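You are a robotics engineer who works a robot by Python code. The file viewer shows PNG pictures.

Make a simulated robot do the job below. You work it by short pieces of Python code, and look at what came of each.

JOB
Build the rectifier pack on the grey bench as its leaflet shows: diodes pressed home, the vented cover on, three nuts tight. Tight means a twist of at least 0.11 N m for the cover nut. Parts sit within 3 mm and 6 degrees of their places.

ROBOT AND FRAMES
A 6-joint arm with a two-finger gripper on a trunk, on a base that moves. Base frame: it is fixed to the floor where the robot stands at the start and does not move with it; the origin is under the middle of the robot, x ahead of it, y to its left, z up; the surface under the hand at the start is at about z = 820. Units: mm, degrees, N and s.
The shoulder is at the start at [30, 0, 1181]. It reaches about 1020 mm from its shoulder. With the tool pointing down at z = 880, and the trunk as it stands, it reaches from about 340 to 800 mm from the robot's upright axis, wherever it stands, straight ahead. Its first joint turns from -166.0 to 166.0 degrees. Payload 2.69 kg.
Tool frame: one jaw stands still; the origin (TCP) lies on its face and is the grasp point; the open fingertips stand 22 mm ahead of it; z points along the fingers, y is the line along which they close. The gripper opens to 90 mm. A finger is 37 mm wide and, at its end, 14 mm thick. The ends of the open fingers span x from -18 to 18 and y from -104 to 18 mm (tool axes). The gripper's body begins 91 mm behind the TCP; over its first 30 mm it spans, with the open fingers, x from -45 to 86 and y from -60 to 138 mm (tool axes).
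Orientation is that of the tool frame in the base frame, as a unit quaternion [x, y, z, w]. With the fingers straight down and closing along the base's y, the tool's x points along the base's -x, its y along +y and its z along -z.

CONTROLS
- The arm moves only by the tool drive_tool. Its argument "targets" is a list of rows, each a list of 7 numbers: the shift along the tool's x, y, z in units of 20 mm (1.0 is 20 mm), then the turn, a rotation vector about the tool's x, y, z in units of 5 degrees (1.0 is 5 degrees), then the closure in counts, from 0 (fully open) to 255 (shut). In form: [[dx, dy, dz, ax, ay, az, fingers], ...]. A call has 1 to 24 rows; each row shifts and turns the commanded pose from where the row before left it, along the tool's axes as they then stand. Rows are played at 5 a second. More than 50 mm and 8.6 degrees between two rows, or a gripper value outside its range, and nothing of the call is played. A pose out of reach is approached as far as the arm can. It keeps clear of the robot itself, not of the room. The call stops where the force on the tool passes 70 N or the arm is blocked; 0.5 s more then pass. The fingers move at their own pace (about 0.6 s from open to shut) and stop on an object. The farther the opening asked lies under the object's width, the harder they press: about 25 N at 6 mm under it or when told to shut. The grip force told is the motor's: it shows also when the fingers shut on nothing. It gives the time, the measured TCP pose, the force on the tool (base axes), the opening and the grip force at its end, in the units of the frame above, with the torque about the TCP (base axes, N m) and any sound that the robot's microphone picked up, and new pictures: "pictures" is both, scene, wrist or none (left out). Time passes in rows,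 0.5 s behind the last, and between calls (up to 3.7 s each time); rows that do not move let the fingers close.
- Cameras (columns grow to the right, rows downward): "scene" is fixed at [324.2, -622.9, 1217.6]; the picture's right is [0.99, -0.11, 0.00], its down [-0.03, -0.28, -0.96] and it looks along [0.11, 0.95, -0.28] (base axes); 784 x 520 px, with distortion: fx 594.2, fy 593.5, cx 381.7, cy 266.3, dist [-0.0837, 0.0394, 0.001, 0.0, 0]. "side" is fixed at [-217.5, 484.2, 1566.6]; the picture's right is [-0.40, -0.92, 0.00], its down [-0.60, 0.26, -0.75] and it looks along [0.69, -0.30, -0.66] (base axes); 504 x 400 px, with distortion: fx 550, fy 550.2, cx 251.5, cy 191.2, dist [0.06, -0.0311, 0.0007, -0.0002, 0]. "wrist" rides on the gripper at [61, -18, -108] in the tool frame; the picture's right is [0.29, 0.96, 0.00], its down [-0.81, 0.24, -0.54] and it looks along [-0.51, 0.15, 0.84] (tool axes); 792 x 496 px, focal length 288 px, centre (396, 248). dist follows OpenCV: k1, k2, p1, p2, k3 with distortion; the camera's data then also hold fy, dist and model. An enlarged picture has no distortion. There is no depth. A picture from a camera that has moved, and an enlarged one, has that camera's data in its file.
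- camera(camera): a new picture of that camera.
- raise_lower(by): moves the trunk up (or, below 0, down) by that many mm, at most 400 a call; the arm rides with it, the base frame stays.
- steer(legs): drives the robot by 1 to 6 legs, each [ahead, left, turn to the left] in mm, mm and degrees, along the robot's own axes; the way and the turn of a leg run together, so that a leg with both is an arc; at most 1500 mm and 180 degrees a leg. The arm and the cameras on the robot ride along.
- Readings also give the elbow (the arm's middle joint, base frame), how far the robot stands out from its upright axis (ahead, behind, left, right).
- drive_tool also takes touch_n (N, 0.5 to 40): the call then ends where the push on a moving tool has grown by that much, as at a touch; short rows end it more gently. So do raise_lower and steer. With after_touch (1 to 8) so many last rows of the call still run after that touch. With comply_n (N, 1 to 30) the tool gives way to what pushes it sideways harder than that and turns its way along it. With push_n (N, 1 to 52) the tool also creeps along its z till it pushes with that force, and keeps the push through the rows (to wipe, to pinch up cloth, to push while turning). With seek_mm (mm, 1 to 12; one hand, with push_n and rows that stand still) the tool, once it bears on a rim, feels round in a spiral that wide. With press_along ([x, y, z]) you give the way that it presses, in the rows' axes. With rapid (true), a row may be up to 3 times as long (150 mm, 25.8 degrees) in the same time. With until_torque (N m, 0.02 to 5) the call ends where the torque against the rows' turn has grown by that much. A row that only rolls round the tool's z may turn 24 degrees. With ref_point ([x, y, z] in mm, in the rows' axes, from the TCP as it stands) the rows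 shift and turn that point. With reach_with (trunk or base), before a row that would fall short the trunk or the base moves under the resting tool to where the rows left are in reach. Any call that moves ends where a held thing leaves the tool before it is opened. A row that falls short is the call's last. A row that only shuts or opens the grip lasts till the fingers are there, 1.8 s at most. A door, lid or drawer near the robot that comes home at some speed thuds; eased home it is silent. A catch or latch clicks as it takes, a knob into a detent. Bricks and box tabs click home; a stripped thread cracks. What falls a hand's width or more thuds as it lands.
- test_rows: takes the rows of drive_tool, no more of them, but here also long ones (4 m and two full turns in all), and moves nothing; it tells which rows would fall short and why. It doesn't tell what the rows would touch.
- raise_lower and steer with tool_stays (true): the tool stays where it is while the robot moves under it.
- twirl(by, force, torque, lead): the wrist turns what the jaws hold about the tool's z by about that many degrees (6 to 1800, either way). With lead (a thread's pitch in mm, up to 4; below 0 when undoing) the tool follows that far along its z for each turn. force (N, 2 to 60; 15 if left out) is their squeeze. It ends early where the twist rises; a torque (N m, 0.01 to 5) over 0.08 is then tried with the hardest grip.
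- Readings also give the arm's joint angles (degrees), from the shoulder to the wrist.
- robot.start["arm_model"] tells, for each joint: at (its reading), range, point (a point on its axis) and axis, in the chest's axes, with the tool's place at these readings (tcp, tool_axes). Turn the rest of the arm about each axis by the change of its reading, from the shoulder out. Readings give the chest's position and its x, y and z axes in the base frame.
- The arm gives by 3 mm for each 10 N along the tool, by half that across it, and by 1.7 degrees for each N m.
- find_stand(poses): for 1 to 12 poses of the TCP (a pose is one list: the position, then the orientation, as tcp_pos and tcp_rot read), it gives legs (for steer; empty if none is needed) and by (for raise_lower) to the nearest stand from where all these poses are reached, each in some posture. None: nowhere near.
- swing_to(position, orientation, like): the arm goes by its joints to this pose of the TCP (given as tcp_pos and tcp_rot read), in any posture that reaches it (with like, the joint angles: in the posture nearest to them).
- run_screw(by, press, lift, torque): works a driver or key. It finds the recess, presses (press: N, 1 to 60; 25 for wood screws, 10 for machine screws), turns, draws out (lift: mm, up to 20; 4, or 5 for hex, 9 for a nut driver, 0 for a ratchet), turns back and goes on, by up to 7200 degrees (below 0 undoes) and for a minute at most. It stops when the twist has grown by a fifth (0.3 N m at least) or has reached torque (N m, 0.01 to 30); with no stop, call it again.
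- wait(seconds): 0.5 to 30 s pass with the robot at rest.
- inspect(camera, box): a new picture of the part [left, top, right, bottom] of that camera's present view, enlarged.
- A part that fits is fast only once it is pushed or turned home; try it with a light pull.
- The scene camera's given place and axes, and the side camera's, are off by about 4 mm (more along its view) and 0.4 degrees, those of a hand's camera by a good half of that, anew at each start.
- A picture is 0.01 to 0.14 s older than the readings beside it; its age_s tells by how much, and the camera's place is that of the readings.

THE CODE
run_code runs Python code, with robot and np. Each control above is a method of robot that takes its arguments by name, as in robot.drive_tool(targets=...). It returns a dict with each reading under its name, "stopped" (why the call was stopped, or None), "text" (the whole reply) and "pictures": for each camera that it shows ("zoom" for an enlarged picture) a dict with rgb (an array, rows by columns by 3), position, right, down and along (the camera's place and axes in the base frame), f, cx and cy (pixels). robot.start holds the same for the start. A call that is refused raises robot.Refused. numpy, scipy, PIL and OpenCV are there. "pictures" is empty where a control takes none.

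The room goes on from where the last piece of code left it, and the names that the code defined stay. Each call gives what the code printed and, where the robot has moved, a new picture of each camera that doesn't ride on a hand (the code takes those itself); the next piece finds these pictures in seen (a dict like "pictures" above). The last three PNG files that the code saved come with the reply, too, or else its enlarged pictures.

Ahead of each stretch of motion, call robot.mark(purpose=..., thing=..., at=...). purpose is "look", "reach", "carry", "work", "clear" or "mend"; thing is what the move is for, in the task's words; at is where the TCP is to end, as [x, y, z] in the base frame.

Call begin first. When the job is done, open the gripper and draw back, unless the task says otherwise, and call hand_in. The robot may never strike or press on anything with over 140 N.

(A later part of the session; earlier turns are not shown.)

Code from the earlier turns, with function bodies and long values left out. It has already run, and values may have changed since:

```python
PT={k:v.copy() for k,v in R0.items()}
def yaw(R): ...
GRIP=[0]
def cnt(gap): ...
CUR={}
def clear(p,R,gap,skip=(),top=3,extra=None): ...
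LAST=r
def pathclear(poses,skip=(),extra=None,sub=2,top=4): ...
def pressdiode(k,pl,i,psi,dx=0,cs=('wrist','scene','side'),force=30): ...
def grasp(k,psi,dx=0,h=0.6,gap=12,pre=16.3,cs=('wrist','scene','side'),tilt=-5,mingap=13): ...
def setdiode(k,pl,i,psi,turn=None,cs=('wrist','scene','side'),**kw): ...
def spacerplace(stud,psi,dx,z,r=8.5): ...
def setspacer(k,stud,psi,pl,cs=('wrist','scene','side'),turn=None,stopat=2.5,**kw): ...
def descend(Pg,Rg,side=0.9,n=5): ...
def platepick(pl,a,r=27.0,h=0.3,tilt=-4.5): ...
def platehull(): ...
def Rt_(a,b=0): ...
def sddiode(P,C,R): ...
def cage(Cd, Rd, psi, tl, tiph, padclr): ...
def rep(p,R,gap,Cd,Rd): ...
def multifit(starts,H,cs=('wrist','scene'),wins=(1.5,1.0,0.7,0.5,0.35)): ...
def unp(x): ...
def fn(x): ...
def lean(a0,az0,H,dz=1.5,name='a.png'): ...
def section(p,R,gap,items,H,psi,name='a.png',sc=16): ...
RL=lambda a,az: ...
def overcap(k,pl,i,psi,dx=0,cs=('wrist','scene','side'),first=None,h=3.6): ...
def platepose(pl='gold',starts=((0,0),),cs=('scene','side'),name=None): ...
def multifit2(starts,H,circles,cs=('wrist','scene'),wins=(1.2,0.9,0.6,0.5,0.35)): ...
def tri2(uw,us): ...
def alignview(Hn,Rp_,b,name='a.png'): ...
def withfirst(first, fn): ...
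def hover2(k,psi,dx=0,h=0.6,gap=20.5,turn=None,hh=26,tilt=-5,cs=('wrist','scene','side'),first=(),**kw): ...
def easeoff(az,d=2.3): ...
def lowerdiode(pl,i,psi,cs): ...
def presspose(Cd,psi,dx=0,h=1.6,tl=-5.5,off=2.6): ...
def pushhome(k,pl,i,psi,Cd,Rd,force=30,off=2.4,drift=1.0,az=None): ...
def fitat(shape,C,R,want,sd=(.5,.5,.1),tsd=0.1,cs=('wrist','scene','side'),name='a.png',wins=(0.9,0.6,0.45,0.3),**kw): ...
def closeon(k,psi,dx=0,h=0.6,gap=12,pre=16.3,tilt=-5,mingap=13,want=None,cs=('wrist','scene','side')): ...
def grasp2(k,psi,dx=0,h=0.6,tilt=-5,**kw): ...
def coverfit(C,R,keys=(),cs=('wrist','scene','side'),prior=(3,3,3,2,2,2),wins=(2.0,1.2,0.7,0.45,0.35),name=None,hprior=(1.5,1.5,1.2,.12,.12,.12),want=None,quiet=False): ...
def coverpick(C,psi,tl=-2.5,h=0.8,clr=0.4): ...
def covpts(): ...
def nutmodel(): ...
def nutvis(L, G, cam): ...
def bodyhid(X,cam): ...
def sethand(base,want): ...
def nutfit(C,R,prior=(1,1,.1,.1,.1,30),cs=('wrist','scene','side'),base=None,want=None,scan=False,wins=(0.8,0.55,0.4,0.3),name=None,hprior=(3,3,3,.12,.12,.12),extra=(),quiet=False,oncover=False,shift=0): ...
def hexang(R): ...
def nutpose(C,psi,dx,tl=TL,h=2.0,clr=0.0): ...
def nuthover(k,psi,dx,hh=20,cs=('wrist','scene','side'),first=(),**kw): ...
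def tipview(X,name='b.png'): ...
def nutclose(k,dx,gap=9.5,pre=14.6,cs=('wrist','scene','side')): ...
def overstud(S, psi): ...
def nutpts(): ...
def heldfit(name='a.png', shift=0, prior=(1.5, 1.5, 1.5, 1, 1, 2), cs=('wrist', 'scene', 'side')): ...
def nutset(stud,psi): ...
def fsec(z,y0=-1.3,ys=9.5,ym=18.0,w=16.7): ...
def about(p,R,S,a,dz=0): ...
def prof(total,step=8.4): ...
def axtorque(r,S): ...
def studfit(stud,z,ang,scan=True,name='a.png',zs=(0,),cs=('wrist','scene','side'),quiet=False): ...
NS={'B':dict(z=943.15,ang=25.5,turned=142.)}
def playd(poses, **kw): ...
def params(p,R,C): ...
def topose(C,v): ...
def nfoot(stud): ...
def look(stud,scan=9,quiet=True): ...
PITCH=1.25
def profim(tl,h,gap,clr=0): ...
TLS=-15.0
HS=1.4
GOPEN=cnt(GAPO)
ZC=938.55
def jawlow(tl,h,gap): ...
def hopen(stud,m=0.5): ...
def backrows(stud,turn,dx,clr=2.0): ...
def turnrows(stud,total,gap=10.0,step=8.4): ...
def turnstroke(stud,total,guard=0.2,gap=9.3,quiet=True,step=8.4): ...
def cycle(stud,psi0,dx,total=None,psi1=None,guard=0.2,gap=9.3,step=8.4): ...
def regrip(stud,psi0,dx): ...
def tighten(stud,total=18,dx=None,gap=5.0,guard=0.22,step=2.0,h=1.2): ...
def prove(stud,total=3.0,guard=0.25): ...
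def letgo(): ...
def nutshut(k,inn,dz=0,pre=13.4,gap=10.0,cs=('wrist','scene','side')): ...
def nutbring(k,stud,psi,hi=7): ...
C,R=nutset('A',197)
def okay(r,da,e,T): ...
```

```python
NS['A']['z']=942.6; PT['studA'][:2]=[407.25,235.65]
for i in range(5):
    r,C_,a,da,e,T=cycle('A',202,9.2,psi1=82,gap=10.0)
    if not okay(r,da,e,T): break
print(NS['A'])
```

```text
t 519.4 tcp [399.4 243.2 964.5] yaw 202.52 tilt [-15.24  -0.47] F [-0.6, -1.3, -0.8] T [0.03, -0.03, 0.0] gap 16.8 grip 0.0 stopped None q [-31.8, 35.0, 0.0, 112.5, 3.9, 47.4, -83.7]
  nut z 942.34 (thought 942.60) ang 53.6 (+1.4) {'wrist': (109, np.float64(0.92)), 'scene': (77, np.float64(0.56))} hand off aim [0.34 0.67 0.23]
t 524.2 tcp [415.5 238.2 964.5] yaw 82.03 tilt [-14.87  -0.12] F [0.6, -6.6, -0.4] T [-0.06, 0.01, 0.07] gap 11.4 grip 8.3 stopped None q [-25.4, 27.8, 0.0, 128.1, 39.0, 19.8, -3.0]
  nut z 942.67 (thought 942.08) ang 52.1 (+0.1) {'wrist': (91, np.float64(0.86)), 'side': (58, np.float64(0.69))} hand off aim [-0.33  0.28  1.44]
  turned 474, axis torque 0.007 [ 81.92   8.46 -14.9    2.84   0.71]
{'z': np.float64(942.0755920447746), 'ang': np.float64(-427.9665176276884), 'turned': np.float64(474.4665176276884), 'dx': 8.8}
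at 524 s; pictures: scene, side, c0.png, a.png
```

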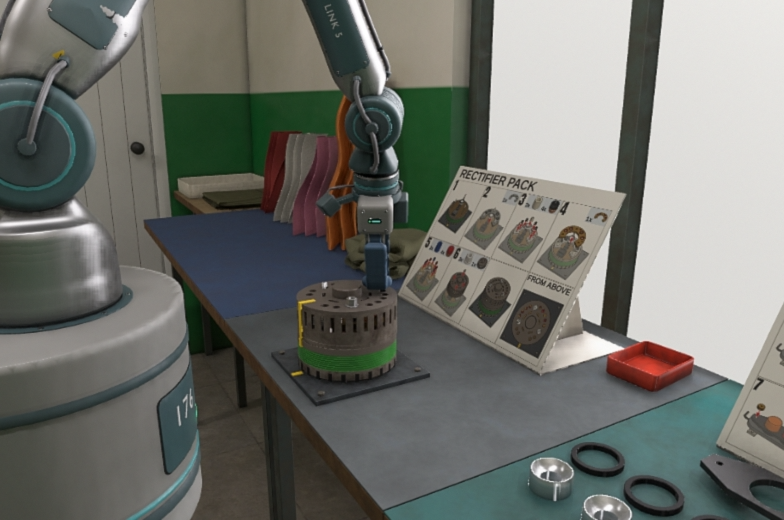

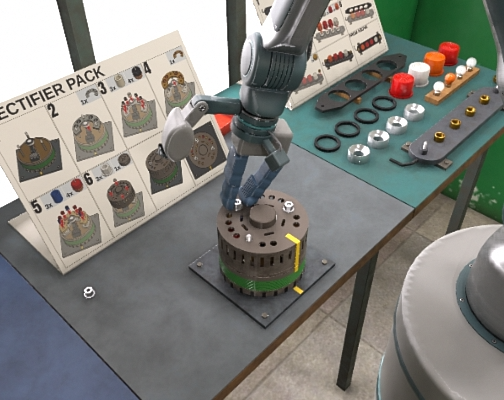

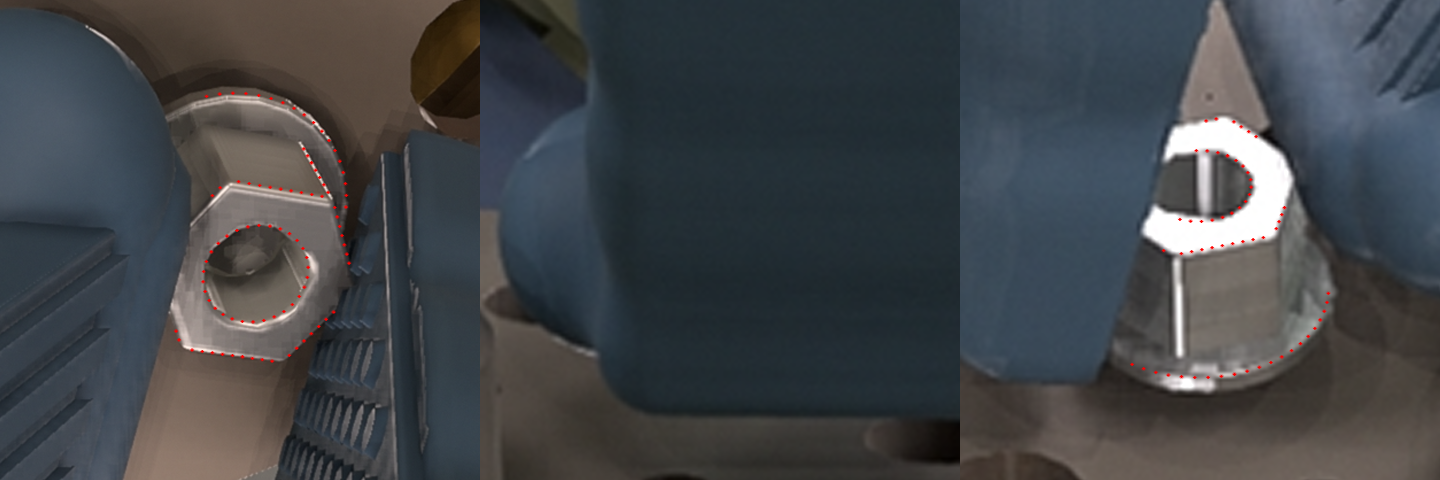

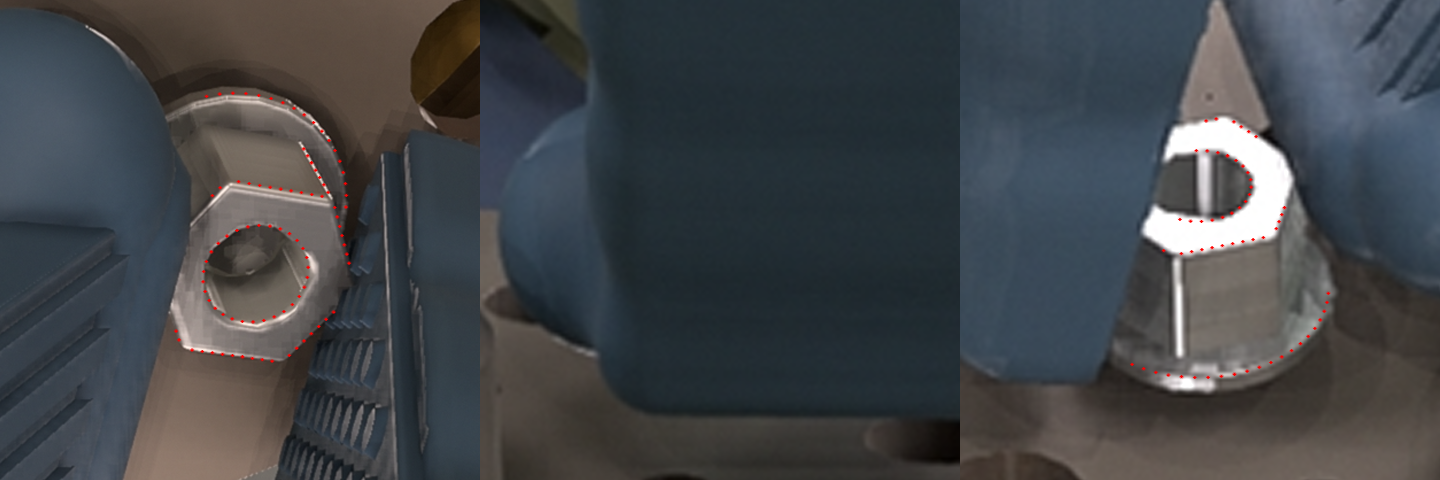

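```python
def turnrows(stud,total,gap=10.0,step=8.4):
    C=nfoot(stud); C[2]=max(C[2],ZC); v0=params(CUR['p'],CUR['R'],C); v=v0.copy(); v[3]=HS; v[4]=0.1; g=cnt(gap); dr=np.array(NS[stud].get('drift',(0,0,0)))
    if abs(GRIP[0]-g)<1: poses=[]
    else: v[1]=NS[stud].get('dx',v[1]); v[2]=TLS; poses=[(*topose(C,v+[0,0,0,.3*(hopen(stud)>2),.3]),GRIP[0]),(*topose(C,v),g),(*topose(C,v),g)]
    for a in prof(total,step): poses.append((*topose(np.r_[C[:2],max(ZC,C[2]-a/360*PITCH)]+dr*a/120,v-[a,0,0,0,0]),g))
    return poses
def spring():
    F=np.array(LAST['contact_force']); CUR['p']=CUR['p']-F*np.array([.12,.12,.2])
def okay(r,da,e,T): return not (r['stopped'] or abs(da)>6 or e[2]>1.8 or r['finger_gap']<10.5 or abs(T)>0.08)
NS['A']['z']=942.2; NS['A']['drift']=(0,-0.7,-0.3)
for i in range(5):
    spring(); r,C_,a,da,e,T=cycle('A',202,9.2,psi1=82,gap=10.0)
    if not okay(r,da,e,T): break
print(NS['A'])
```

```text
t 529.2 tcp [398.7 241.1 963.5] yaw 202.40 tilt [-14.69  -0.26] F [0.1, -0.3, 0.3] T [-0.01, 0.02, 0.01] gap 16.1 grip 0.1 stopped None q [-31.8, 34.9, 0.0, 112.9, 3.7, 46.6, -83.4]
  nut z 941.81 (thought 942.20) ang 52.8 (+0.7) {'wrist': (114, np.float64(0.94)), 'scene': (83, np.float64(0.48))} hand off aim [-0.15 -0.6  -0.46]
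t 533.5 tcp [417.2 239.7 963.8] yaw 81.77 tilt [-14.63   0.13] F [-0.4, 0.3, 3.9] T [-0.02, 0.03, -0.01] gap 10.7 grip 9.9 stopped None q [-25.4, 28.0, 0.0, 127.8, 38.2, 20.0, -2.1]
  nut z 942.16 (thought 941.62) ang 51.6 (-0.1) {'wrist': (86, np.float64(0.87)), 'side': (53, np.float64(0.87))} hand off aim [-0.03  0.85  1.19]
  turned 595, axis torque -0.006 [ 81.83   8.73 -14.71   2.26   0.45]
t 538.2 tcp [399.4 241.3 963.1] yaw 202.26 tilt [-15.07  -0.4 ] F [-0.2, -0.1, 0.1] T [0.03, -0.02, 0.03] gap 15.9 grip 0.1 stopped None q [-31.7, 35.0, 0.0, 112.8, 3.7, 46.8, -83.4]
  nut z 941.29 (thought 941.62) ang 51.8 (+0.0) {'wrist': (113, np.float64(0.93)), 'scene': (75, np.float64(0.49))} hand off aim [ 0.12 -1.25 -0.57]
t 542.8 tcp [416.  238.8 962.4] yaw 82.06 tilt [-14.89  -0.35] F [0.3, -1.0, 3.7] T [0.0, -0.02, 0.02] gap 11.5 grip 9.5 stopped None q [-25.5, 28.0, 0.0, 128.1, 39.5, 19.3, -3.6]
  nut z 941.82 (thought 941.07) ang 52.1 (+0.0) {'wrist': (91, np.float64(0.89)), 'side': (56, np.float64(0.77))} hand off aim [-0.06  1.17  0.59]
  turned 714, axis torque 0.009 [ 82.05   8.82 -14.87   1.68   0.6 ]
t 546.9 tcp [400.1 240.3 962.9] yaw 202.65 tilt [-15.2   -0.23] F [-0.1, -0.5, 0.2] T [0.02, 0.0, -0.01] gap 16.5 grip 0.0 stopped None q [-31.7, 35.2, 0.0, 112.7, 3.6, 47.0, -83.7]
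  nut z 940.90 (thought 941.07) ang 52.8 (+0.7) {'wrist': (106, np.float64(0.87)), 'scene': (72, np.float64(0.53))} hand off aim [ 0.19 -1.08 -0.34]
t 551.1 tcp [415.5 238.1 962.9] yaw 81.94 tilt [-15.23  -0.31] F [0.5, -0.3, 3.2] T [0.02, 0.0, -0.01] gap 11.4 grip 9.1 stopped None q [-25.3, 28.0, 0.0, 128.3, 40.9, 19.3, -5.1]
  nut z 941.42 (thought 940.59) ang 51.8 (-0.2) {'wrist': (91, np.float64(0.84)), 'side': (58, np.float64(0.79))} hand off aim [-0.01  0.93  1.15]
  turned 835, axis torque -0.015 [ 82.2    8.91 -15.23   2.27   0.57]
t 555.3 tcp [398.6 241.8 961.1] yaw 201.88 tilt [-15.24   0.03] F [0.3, -0.4, 0.5] T [0.0, -0.01, -0.02] gap 16.5 grip 0.0 stopped None q [-31.8, 35.3, 0.0, 112.7, 3.5, 47.0, -82.8]
  nut z 940.42 (thought 940.59) ang 51.8 (-0.1) {'wrist': (114, np.float64(0.96)), 'scene': (72, np.float64(0.53))} hand off aim [-0.68 -1.22 -1.13]
t 560.0 tcp [416.5 238.2 961.7] yaw 81.93 tilt [-14.99  -0.21] F [1.7, -1.2, 1.2] T [-0.01, -0.02, 0.02] gap 11.5 grip 9.5 stopped None q [-25.4, 28.2, 0.0, 128.1, 40.1, 19.3, -4.1]
  nut z 941.00 (thought 940.10) ang 52.3 (+0.4) {'wrist': (92, np.float64(0.88)), 'side': (58, np.float64(0.83))} hand off aim [0.58 1.14 0.5 ]
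  turned 955, axis torque 0.001 [ 81.97   9.42 -14.95   1.6    0.67]
t 564.2 tcp [399.2 240.7 961.3] yaw 202.20 tilt [-15.07   0.02] F [0.0, 1.1, 0.6] T [-0.03, 0.0, 0.01] gap 16.7 grip 0.1 stopped None q [-31.9, 35.2, 0.0, 112.8, 3.4, 46.8, -82.9]
  nut z 940.03 (thought 940.10) ang 52.4 (+0.5) {'wrist': (114, np.float64(0.89)), 'scene': (66, np.float64(0.61))} hand off aim [-0.25 -0.93 -0.21]
t 568.8 tcp [414.2 237.8 960.3] yaw 81.78 tilt [-15.09   0.05] F [-0.9, 1.3, 1.7] T [0.02, 0.06, 0.01] gap 12.1 grip 9.7 stopped None q [-25.1, 28.4, 0.0, 128.0, 40.8, 19.7, -4.9]
  nut z 940.56 (thought 939.65) ang 51.8 (+0.0) {'wrist': (91, np.float64(0.89)), 'side': (59, np.float64(0.86))} hand off aim [-0.14  1.24  0.1 ]
  turned 1075, axis torque 0.026 [ 81.82   8.53 -15.13   1.21   0.62]
{'z': np.float64(939.6538550340706), 'ang': np.float64(-1028.2186873999467), 'turned': np.float64(1074.7186873999467), 'dx': 8.8, 'drift': (0, -0.7, -0.3)}
at 569 s; pictures: scene, side, c0.png, a.png
```

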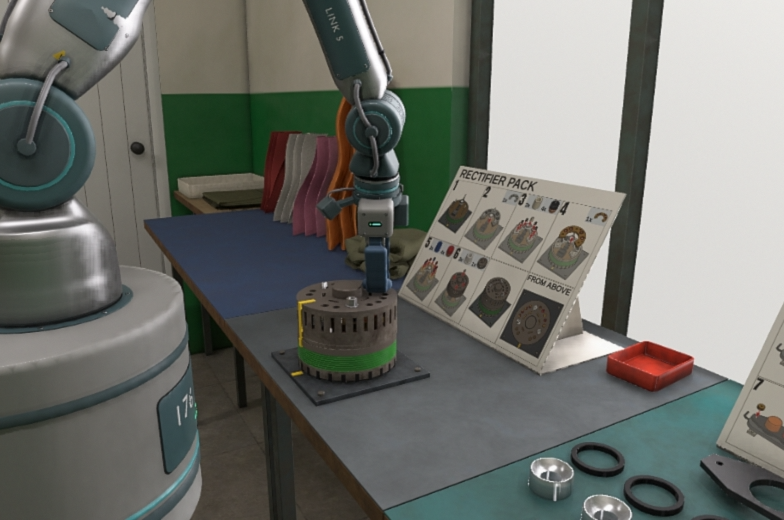

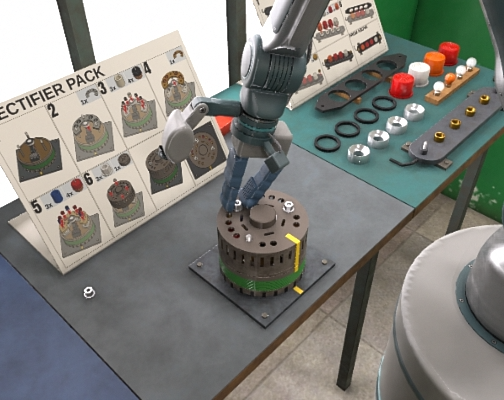

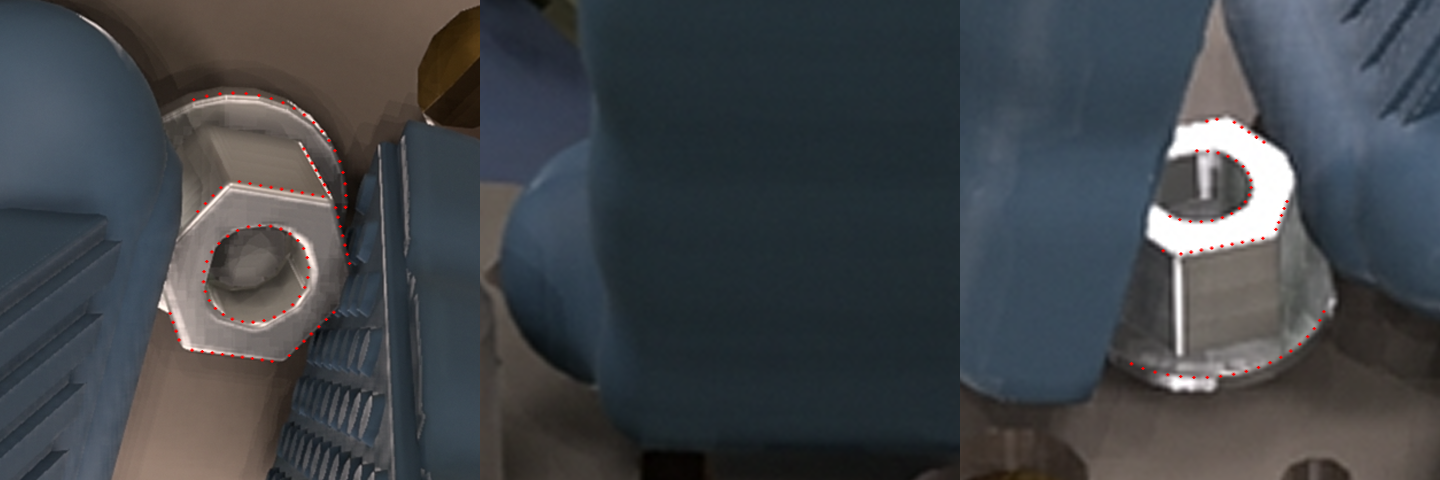

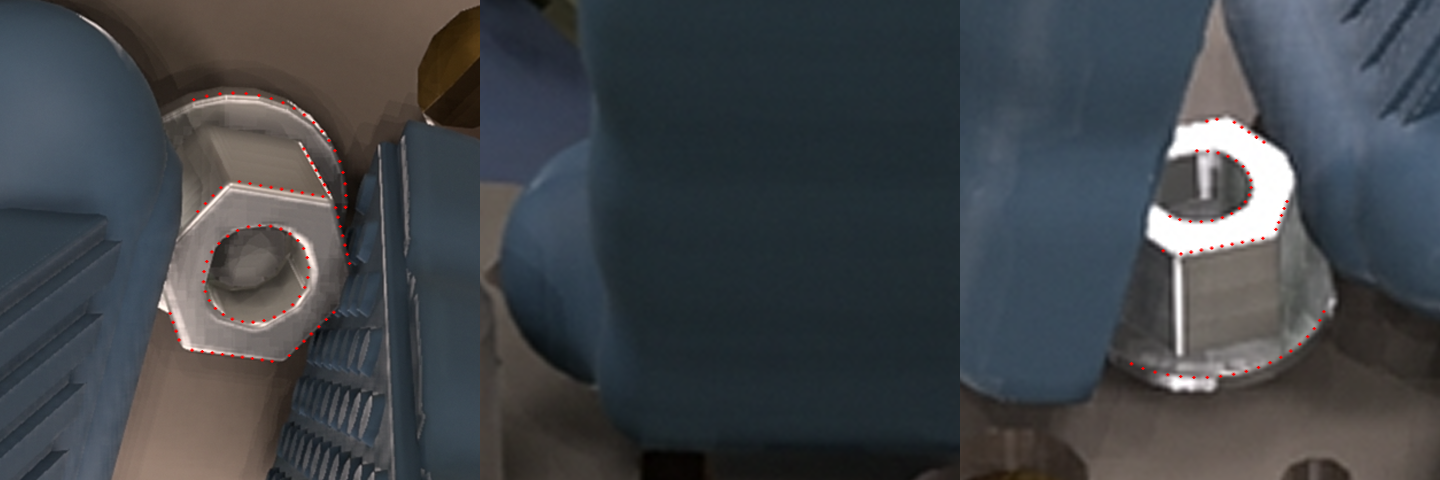

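```python
NS['A']['z']=939.95; NS['A']['drift']=(0,-0.7,0)
for i in range(3):
    spring(); r,C_,a,da,e,T=cycle('A',202,9.2,psi1=82,gap=9.7,guard=0.13 if i==2 else 0.18,step=8.4 if i<2 else 6.5); NS['A']['z']+=0.15
    if not okay(r,da,e,T): break
print(NS['A'])
```

```text
t 573.4 tcp [399.5 240.  960.5] yaw 201.90 tilt [-15.04   0.32] F [0.8, 0.2, -0.7] T [-0.05, 0.05, 0.02] gap 16.8 grip 0.0 stopped None q [-31.9, 35.3, 0.0, 112.7, 3.1, 46.8, -82.4]
  nut z 939.68 (thought 939.95) ang 55.2 (+3.4) {'wrist': (109, np.float64(0.87)), 'scene': (75, np.float64(0.45))} hand off aim [ 0.47 -1.47 -0.79]
t 578.3 tcp [415.8 239.3 960.4] yaw 81.90 tilt [-15.56  -0.05] F [0.7, -0.3, -0.5] T [0.03, -0.09, 0.01] gap 11.7 grip 11.5 stopped None q [-25.0, 28.1, 0.0, 128.4, 42.5, 19.3, -6.6]
  nut z 940.20 (thought 939.42) ang 52.5 (+0.5) {'wrist': (94, np.float64(0.86)), 'side': (57, np.float64(0.7))} hand off aim [-0.05  0.87  0.55]
  turned 1195, axis torque 0.004 [ 81.75   8.73 -15.55   2.01   0.57]
t 582.7 tcp [399.  240.6 961.5] yaw 202.26 tilt [-14.89   0.3 ] F [0.6, 0.3, 0.7] T [-0.01, 0.02, 0.0] gap 16.2 grip 0.0 stopped None q [-31.9, 35.2, 0.0, 112.9, 3.1, 46.7, -82.7]
  nut z 939.18 (thought 939.57) ang 54.4 (+2.5) {'wrist': (105, np.float64(0.94)), 'scene': (75, np.float64(0.56))} hand off aim [-0.67 -1.89  0.17]
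t 587.1 tcp [414.9 239.3 960.4] yaw 82.13 tilt [-15.09   0.  ] F [-1.7, -1.5, -0.2] T [0.01, 0.0, 0.03] gap 11.7 grip 13.3 stopped None q [-25.2, 28.4, 0.0, 128.1, 40.8, 19.5, -5.1]
  nut z 939.78 (thought 938.99) ang 52.1 (-0.0) {'wrist': (93, np.float64(0.84)), 'side': (55, np.float64(0.84))} hand off aim [-0.16  1.15  0.28]
  turned 1314, axis torque 0.023 [ 82.19   8.61 -15.13   1.7    0.6 ]
t 591.6 tcp [399.2 240.2 960.6] yaw 202.28 tilt [-15.11   0.17] F [-0.1, 0.0, -0.3] T [0.01, 0.02, 0.0] gap 16.9 grip 0.0 stopped None q [-31.8, 35.2, 0.0, 112.8, 3.2, 46.7, -82.9]
  nut z 938.76 (thought 939.14) ang 52.1 (-0.0) {'wrist': (113, np.float64(0.96)), 'scene': (69, np.float64(0.61))} hand off aim [-0.26 -2.25 -0.15]
t 597.0 tcp [416.1 237.2 959.8] yaw 81.94 tilt [-15.23  -0.31] F [3.3, -4.1, 1.0] T [0.01, -0.03, 0.08] gap 11.6 grip 13.1 stopped None q [-25.3, 28.3, 0.0, 128.3, 41.8, 19.0, -5.8]
  nut z 939.35 (thought 938.57) ang 52.3 (+0.3) {'wrist': (88, np.float64(0.89)), 'side': (56, np.float64(0.82))} hand off aim [0.49 0.83 0.61]
  turned 1435, axis torque 0.026 [ 81.76   9.33 -15.38   2.05   0.58]
{'z': np.float64(938.7213336484109), 'ang': np.float64(-1388.0554327633029), 'turned': np.float64(1434.5554327633029), 'dx': 8.8, 'drift': (0, -0.7, 0)}
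at 597 s; pictures: scene, side, c0.png, a.png
```

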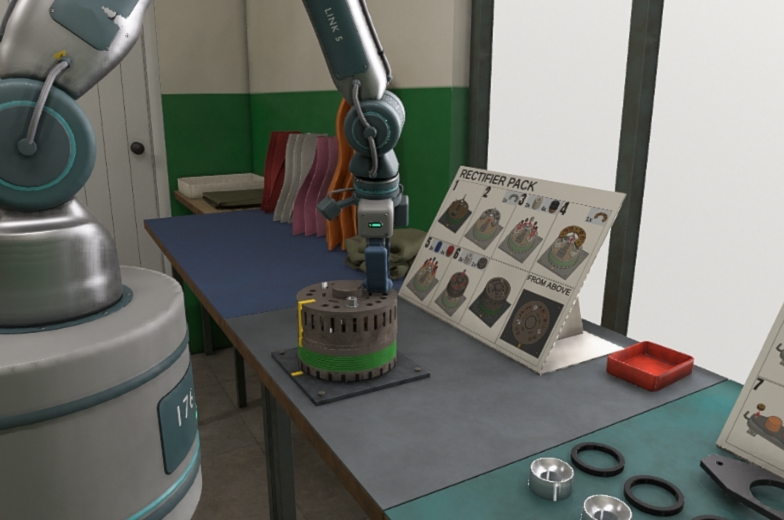

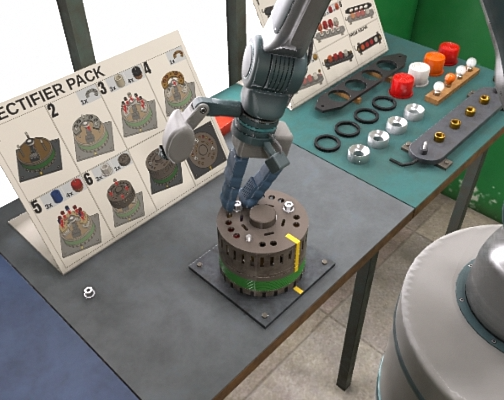

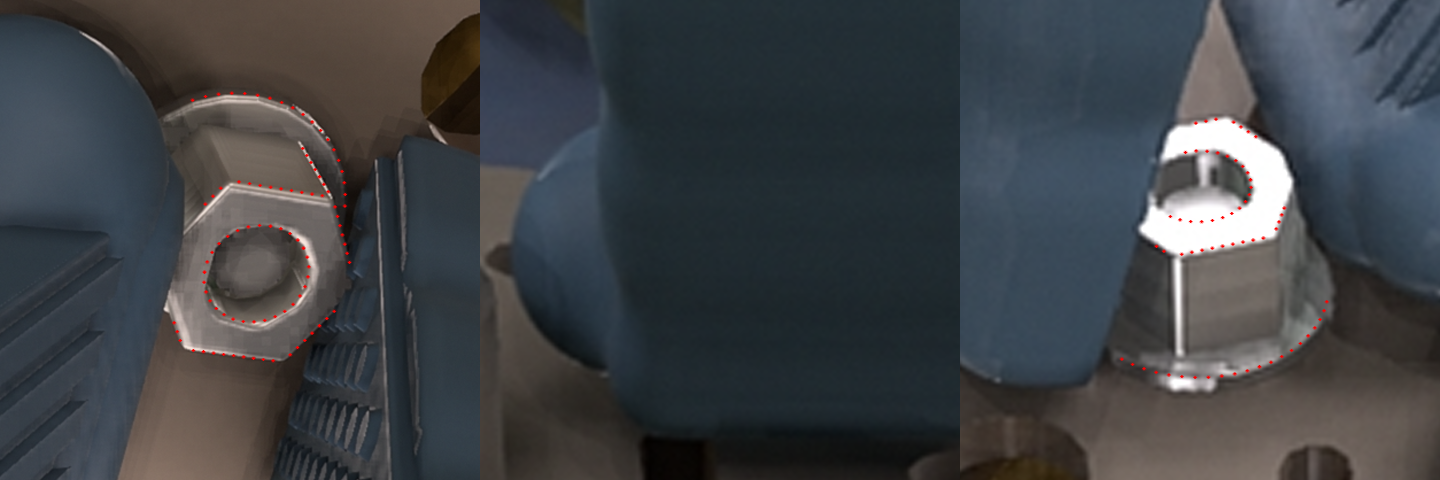

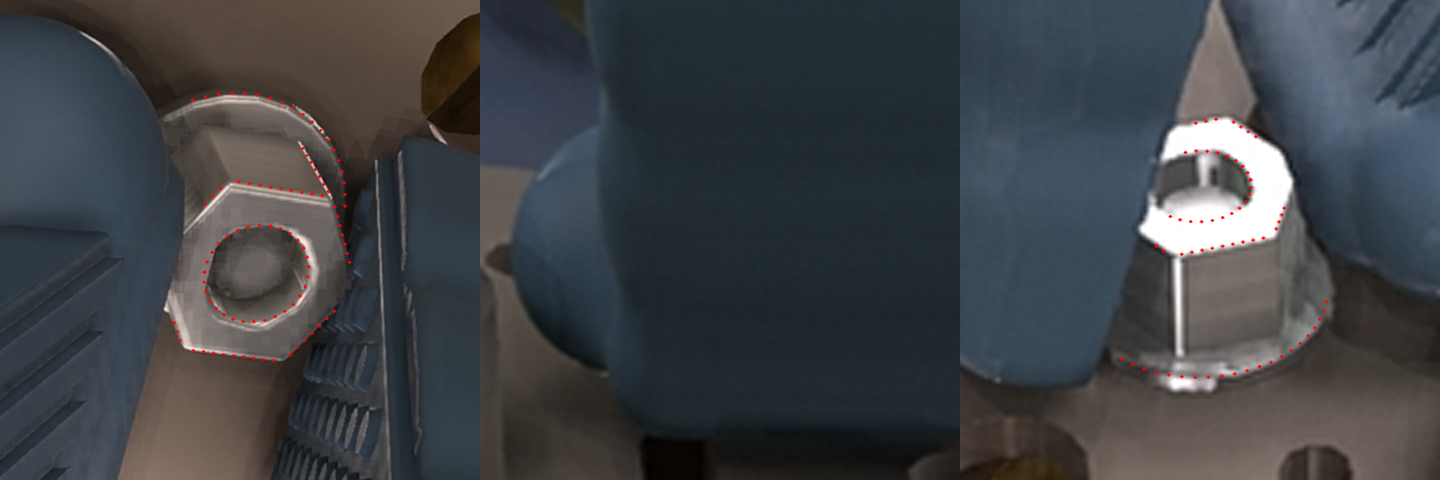

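```python
def backrows(stud,turn,dx,clr=2.0):
    C=nfoot(stud); v0=params(CUR['p'],CUR['R'],C); v0[4]=max(v0[4],0); ho=hopen(stud); v1=np.array([v0[0]+turn,dx,TLS,ho,clr]); va=v0.copy(); va[3]=max(v0[3]+0.3,ho); va[4]=clr
    vb=v0.copy(); poses=[]; dr=np.array(NS[stud].get('bdrift',(0,0,0)))*turn/120
    if ho-v0[3]>0.8: vb[3]=ho-0.4; poses.append((*topose(C,vb),GRIP[0]))
    poses+=[(*topose(C,vb),GOPEN),(*topose(C,(vb+va)/2),GOPEN),(*topose(C,va),GOPEN)]
    for s in prof(turn)/turn: poses.append((*topose(C+dr*s,va+(v1-va)*s+[0,0,0,0.8*np.sin(np.pi*s),0]),GOPEN))
    return poses
def cycle(stud,psi0,dx,total=None,psi1=None,guard=0.2,gap=9.3,step=8.4):
    n=NS[stud]; y0=yaw(CUR['R']); flat=n['ang']+30; tgt=psi0+(flat-psi0+30)%60-30; turn=(tgt-y0)%360
    poses=backrows(stud,turn,dx); c=pathclear(poses,('stud'+stud,'bearing','cover'),top=1); assert c[0][0]>1.5,c
    robot.mark(purpose='work',thing='cover nut',at=poses[-1][0].tolist())
    r=playd(poses); assert not r['stopped'] and np.linalg.norm(r['contact_force'])<4
    C,a,da,e=look(stud); assert abs(da)<9 and abs(C[2]-n['z'])<0.9 and np.abs(e).max()<3
    n['ang']+=da; n['turned']-=da; n['z']+=(C[2]-n['z'])*0.3
    return turnstroke(stud,(yaw(CUR['R'])-psi1)%360,guard,gap,step=step)
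NS['A']['z']=938.85; NS['A']['bdrift']=(0,1.0,0); NS['A']['drift']=(0,-1.0,0)
spring(); r,C_,a,da,e,T=cycle('A',202,9.2,psi1=82,gap=8.0,guard=0.12,step=6.0)
print(NS['A'])
```

```text
t 601.6 tcp [398.2 242.5 962.1] yaw 202.26 tilt [-15.3   0.3] F [1.7, 0.3, -0.6] T [-0.03, 0.01, -0.03] gap 16.2 grip 0.0 stopped None q [-32.1, 35.4, 0.0, 112.4, 3.1, 47.3, -82.7]
  nut z 938.39 (thought 938.85) ang 52.6 (+0.6) {'wrist': (109, np.float64(0.94)), 'scene': (71, np.float64(0.54))} hand off aim [-0.44 -1.51  0.58]
t 607.6 tcp [418.  238.4 962.2] yaw 82.06 tilt [-15.    -0.34] F [4.3, -0.5, 5.5] T [0.04, -0.02, 0.07] gap 11.9 grip 16.2 stopped None q [-25.2, 28.2, 0.0, 127.9, 39.9, 19.5, -4.1]
  nut z 939.39 (thought 938.55) ang 31.9 (-20.2) {'wrist': (95, np.float64(0.86)), 'side': (65, np.float64(0.72))} hand off aim [1.98 1.15 2.48]
  turned 1554, axis torque 0.048 [ 82.12  10.87 -15.03   3.88   1.17]
{'z': 938.55, 'ang': np.float64(-1507.9365609254805), 'turned': np.float64(1554.4365609254805), 'dx': 8.8, 'drift': (0, -1.0, 0), 'bdrift': (0, 1.0, 0)}
at 608 s; pictures: scene, side, c0.png, a.png
```

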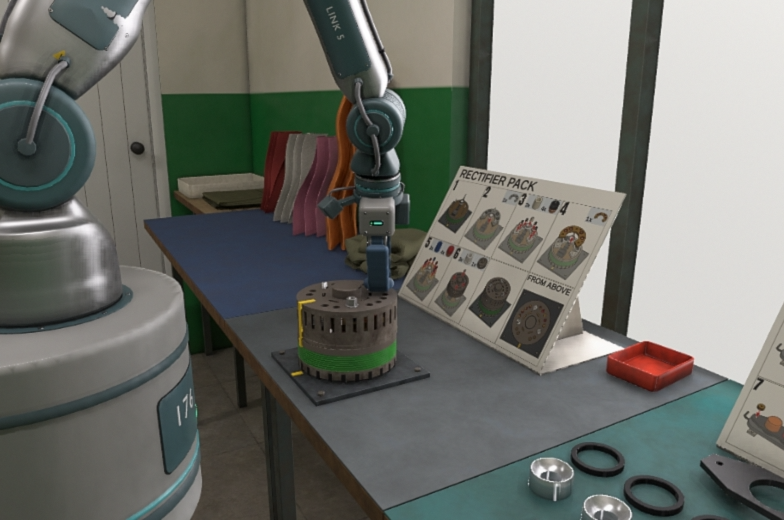

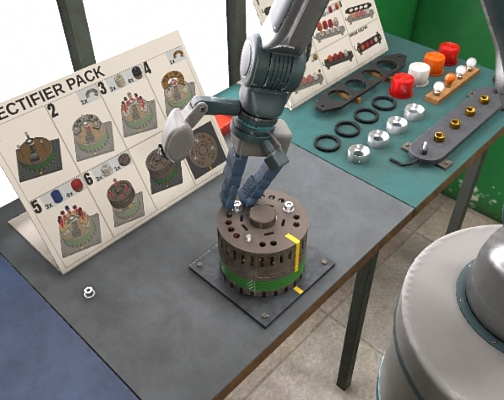

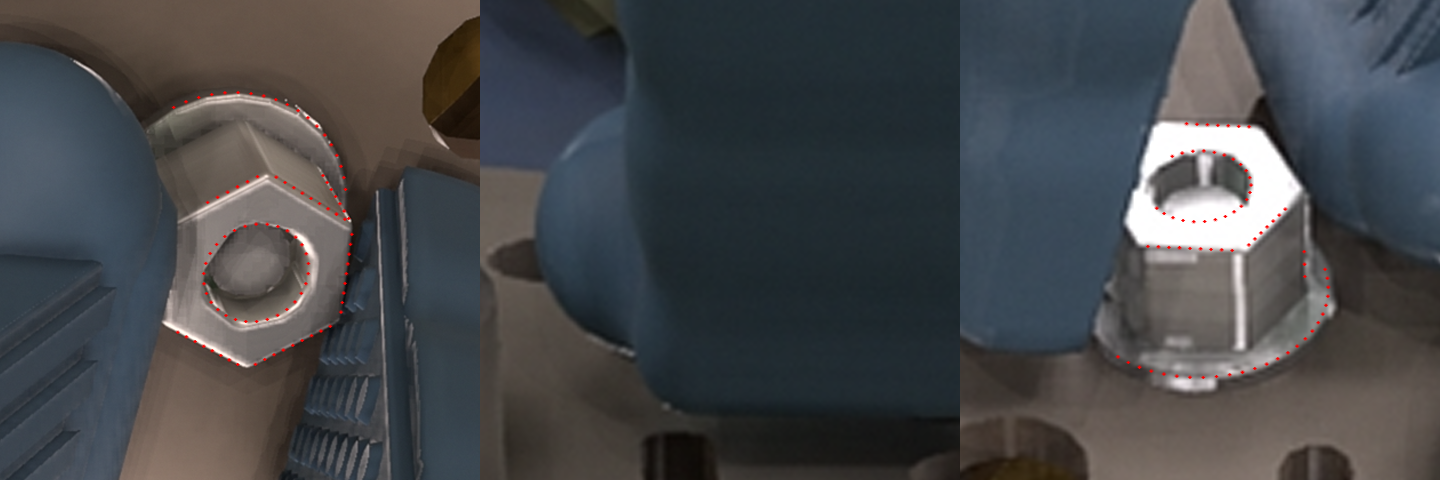

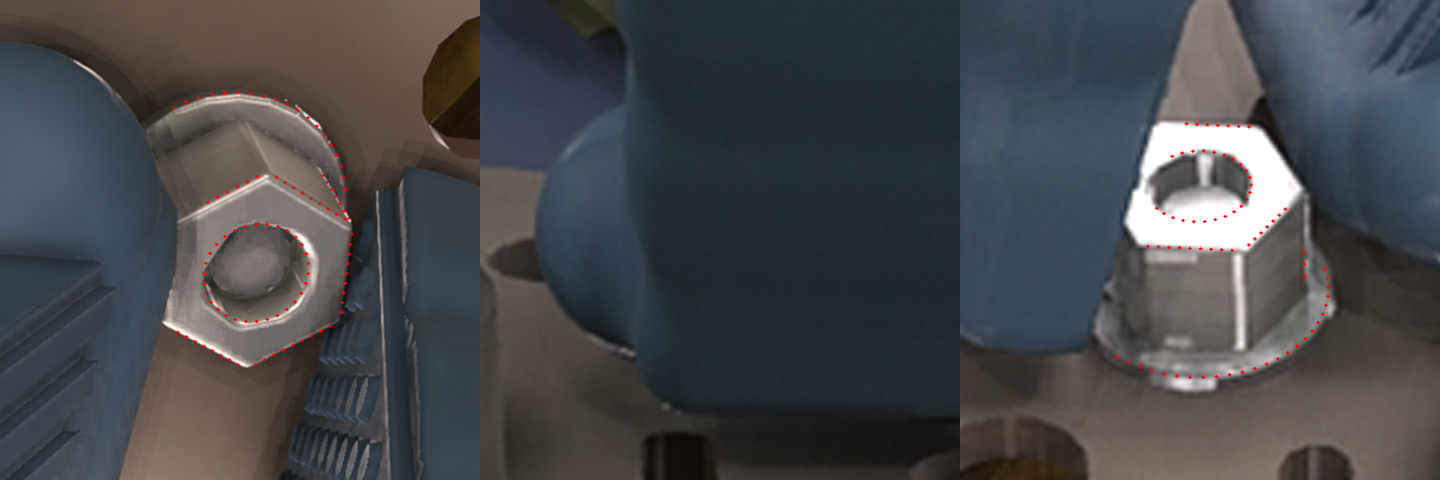

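```python
n=NS['A']; n['ang']+=100-0.2; n['turned']-=100; n['z']=938.75; n['bdrift']=(0,0,0)
for psi in (122,110,100): print(psi,clear(*topose(nfoot('A'),[psi,4.5,TLS,2,2]),16.5,('studA','bearing','cover'),top=1))
spring(); r=regrip('A',122,4.5)
```

```text
122 [(11.5, 'jaw', 'knob')]
110 [(7.4, 'jaw', 'knob')]
100 [(3.9, 'jaw', 'knob')]
t 610.3 tcp [407.2 243.1 959.4] yaw 121.94 tilt [-15.01   0.25] F [-0.1, 0.2, -0.3] T [0.01, 0.01, 0.0] gap 16.0 grip 0.1 stopped None q [-25.1, 31.2, 0.0, 121.9, 28.8, 32.2, -32.2]
  nut z 938.17 (thought 938.75) ang 30.7 (-1.2) {'wrist': (100, np.float64(0.87)), 'scene': (18, np.float64(0.72))} hand off aim [-1.74  1.21 -1.49]
[121.95   3.59 -15.08   1.26   3.56]
at 610 s; pictures: scene, side, c0.png, a.png
```

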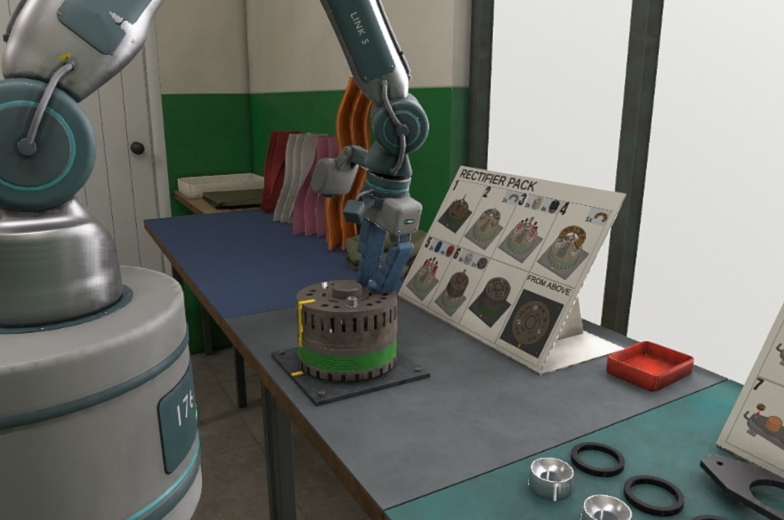

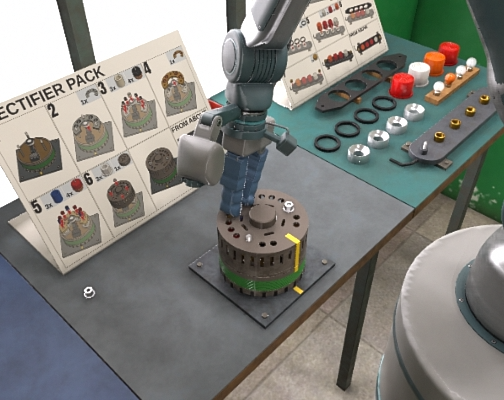

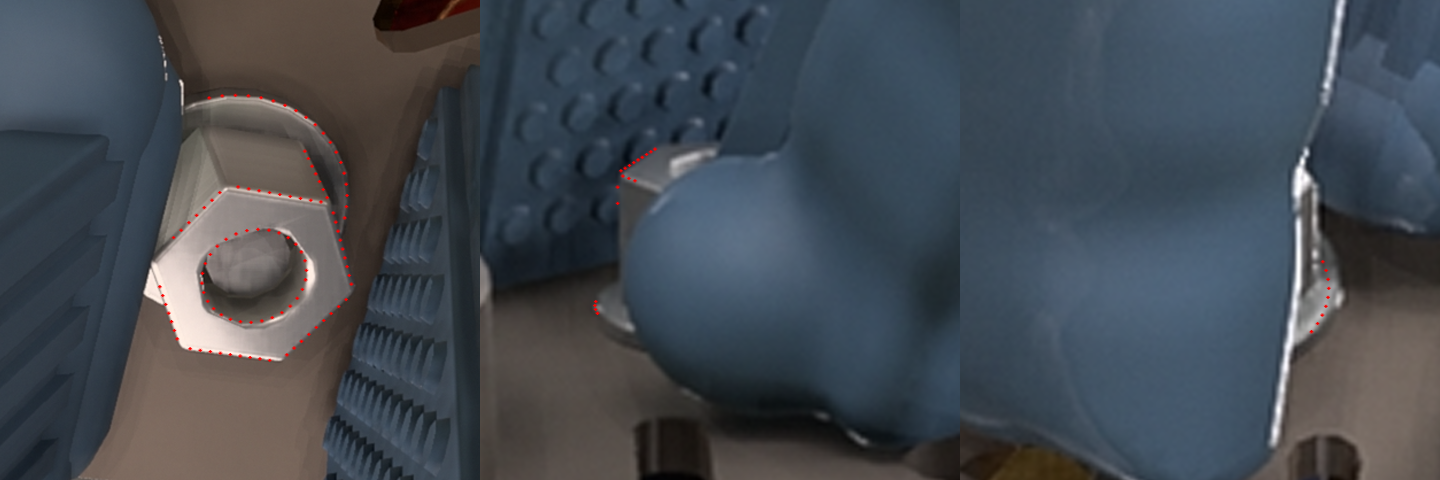

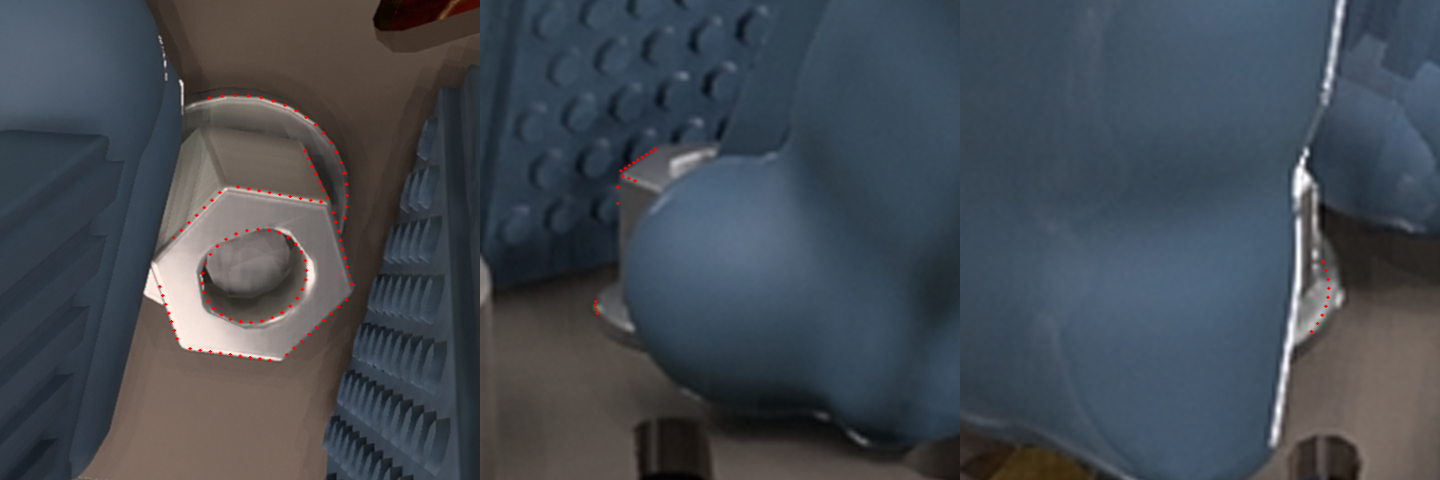

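```python
r=tighten('A',total=19,dx=4.2,h=1.0,guard=0.2)
```

```text
t 612.9 tcp [408.7 240.4 958.8] yaw 117.79 tilt [-15.39  -0.02] F [-0.3, 1.5, 1.0] T [0.04, 0.04, 0.07] gap 11.5 grip 25.3 stopped stopped in row 8: the torque grew by the amount asked; the commanded pose is now the measured one q [-24.4, 30.9, 0.0, 122.7, 31.1, 30.8, -30.9]
  > stopped in row 8: the torque grew by the amount asked; the commanded pose is now the measured one
  nut z 939.45 (thought 938.75) ang 28.9 (-0.3) {'wrist': (85, np.float64(0.89)), 'side': (8, np.float64(0.5))} hand off aim [-0.58 -0.04 -0.01]
  hand turned 2.9, nut 1.8, axis torque 0.073 [117.75   3.72 -15.4    1.03   0.31]
at 613 s; pictures: scene, side, c0.png, a.png
```

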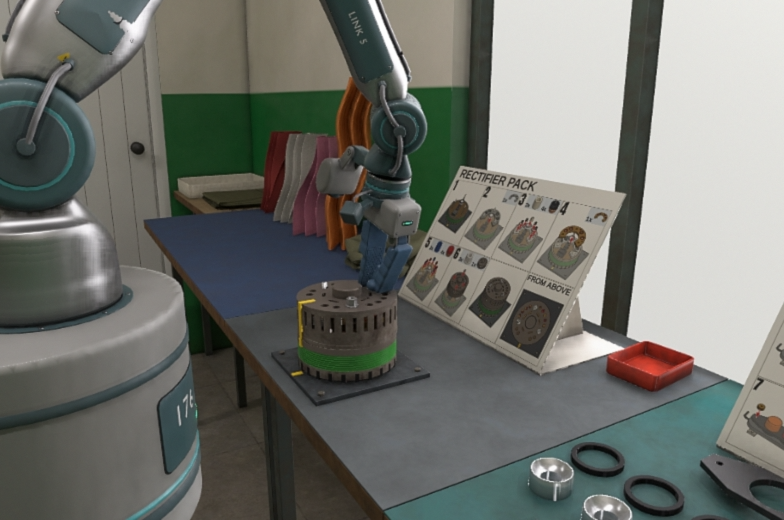

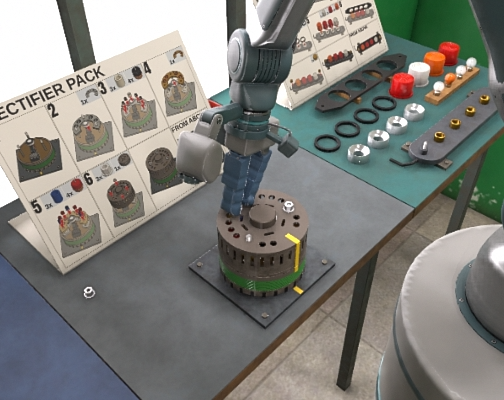

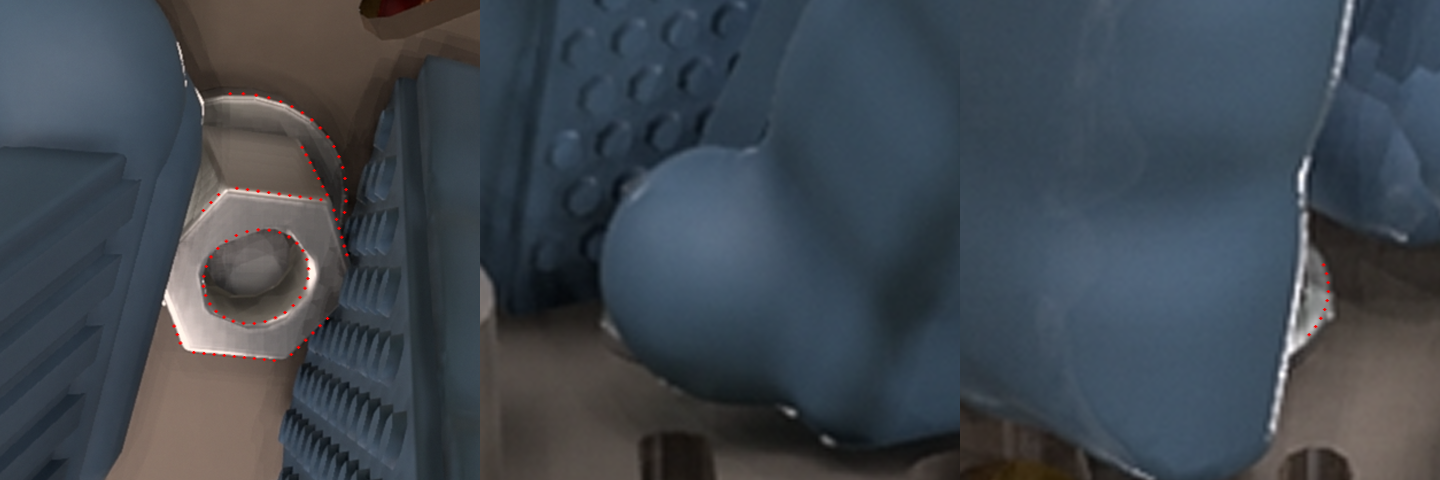

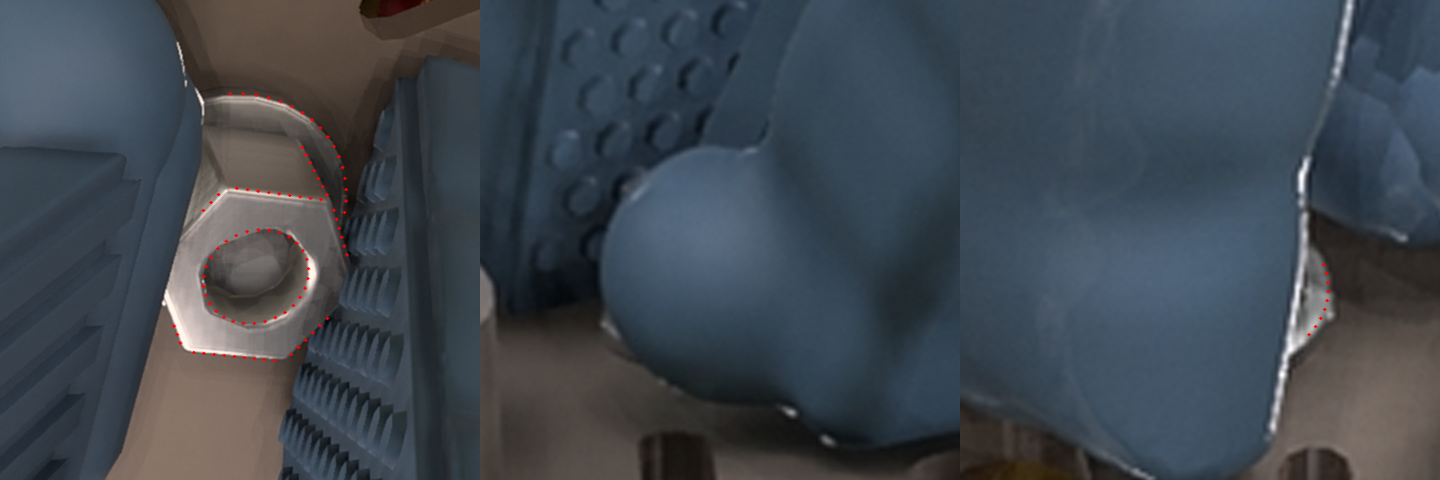

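```python
r=prove('A',3.0)
```

```text
t 614.0 tcp [408.7 240.4 958.9] yaw 115.23 tilt [-15.24  -0.35] F [2.4, -0.1, 0.8] T [0.05, -0.02, 0.24] gap 11.5 grip 24.2 stopped None q [-24.5, 30.6, 0.0, 123.4, 32.0, 29.7, -29.2]
  nut z 939.52 (thought 938.75) ang 27.4 (+0.1) {'wrist': (87, np.float64(0.93)), 'side': (11, np.float64(0.64))} hand off aim [-0.27 -0.02  0.16]
  nut 1.4, axis torque 0.225 [115.32   3.65 -15.27   1.17   0.39]
at 614 s; pictures: scene, side, c0.png, a.png
```

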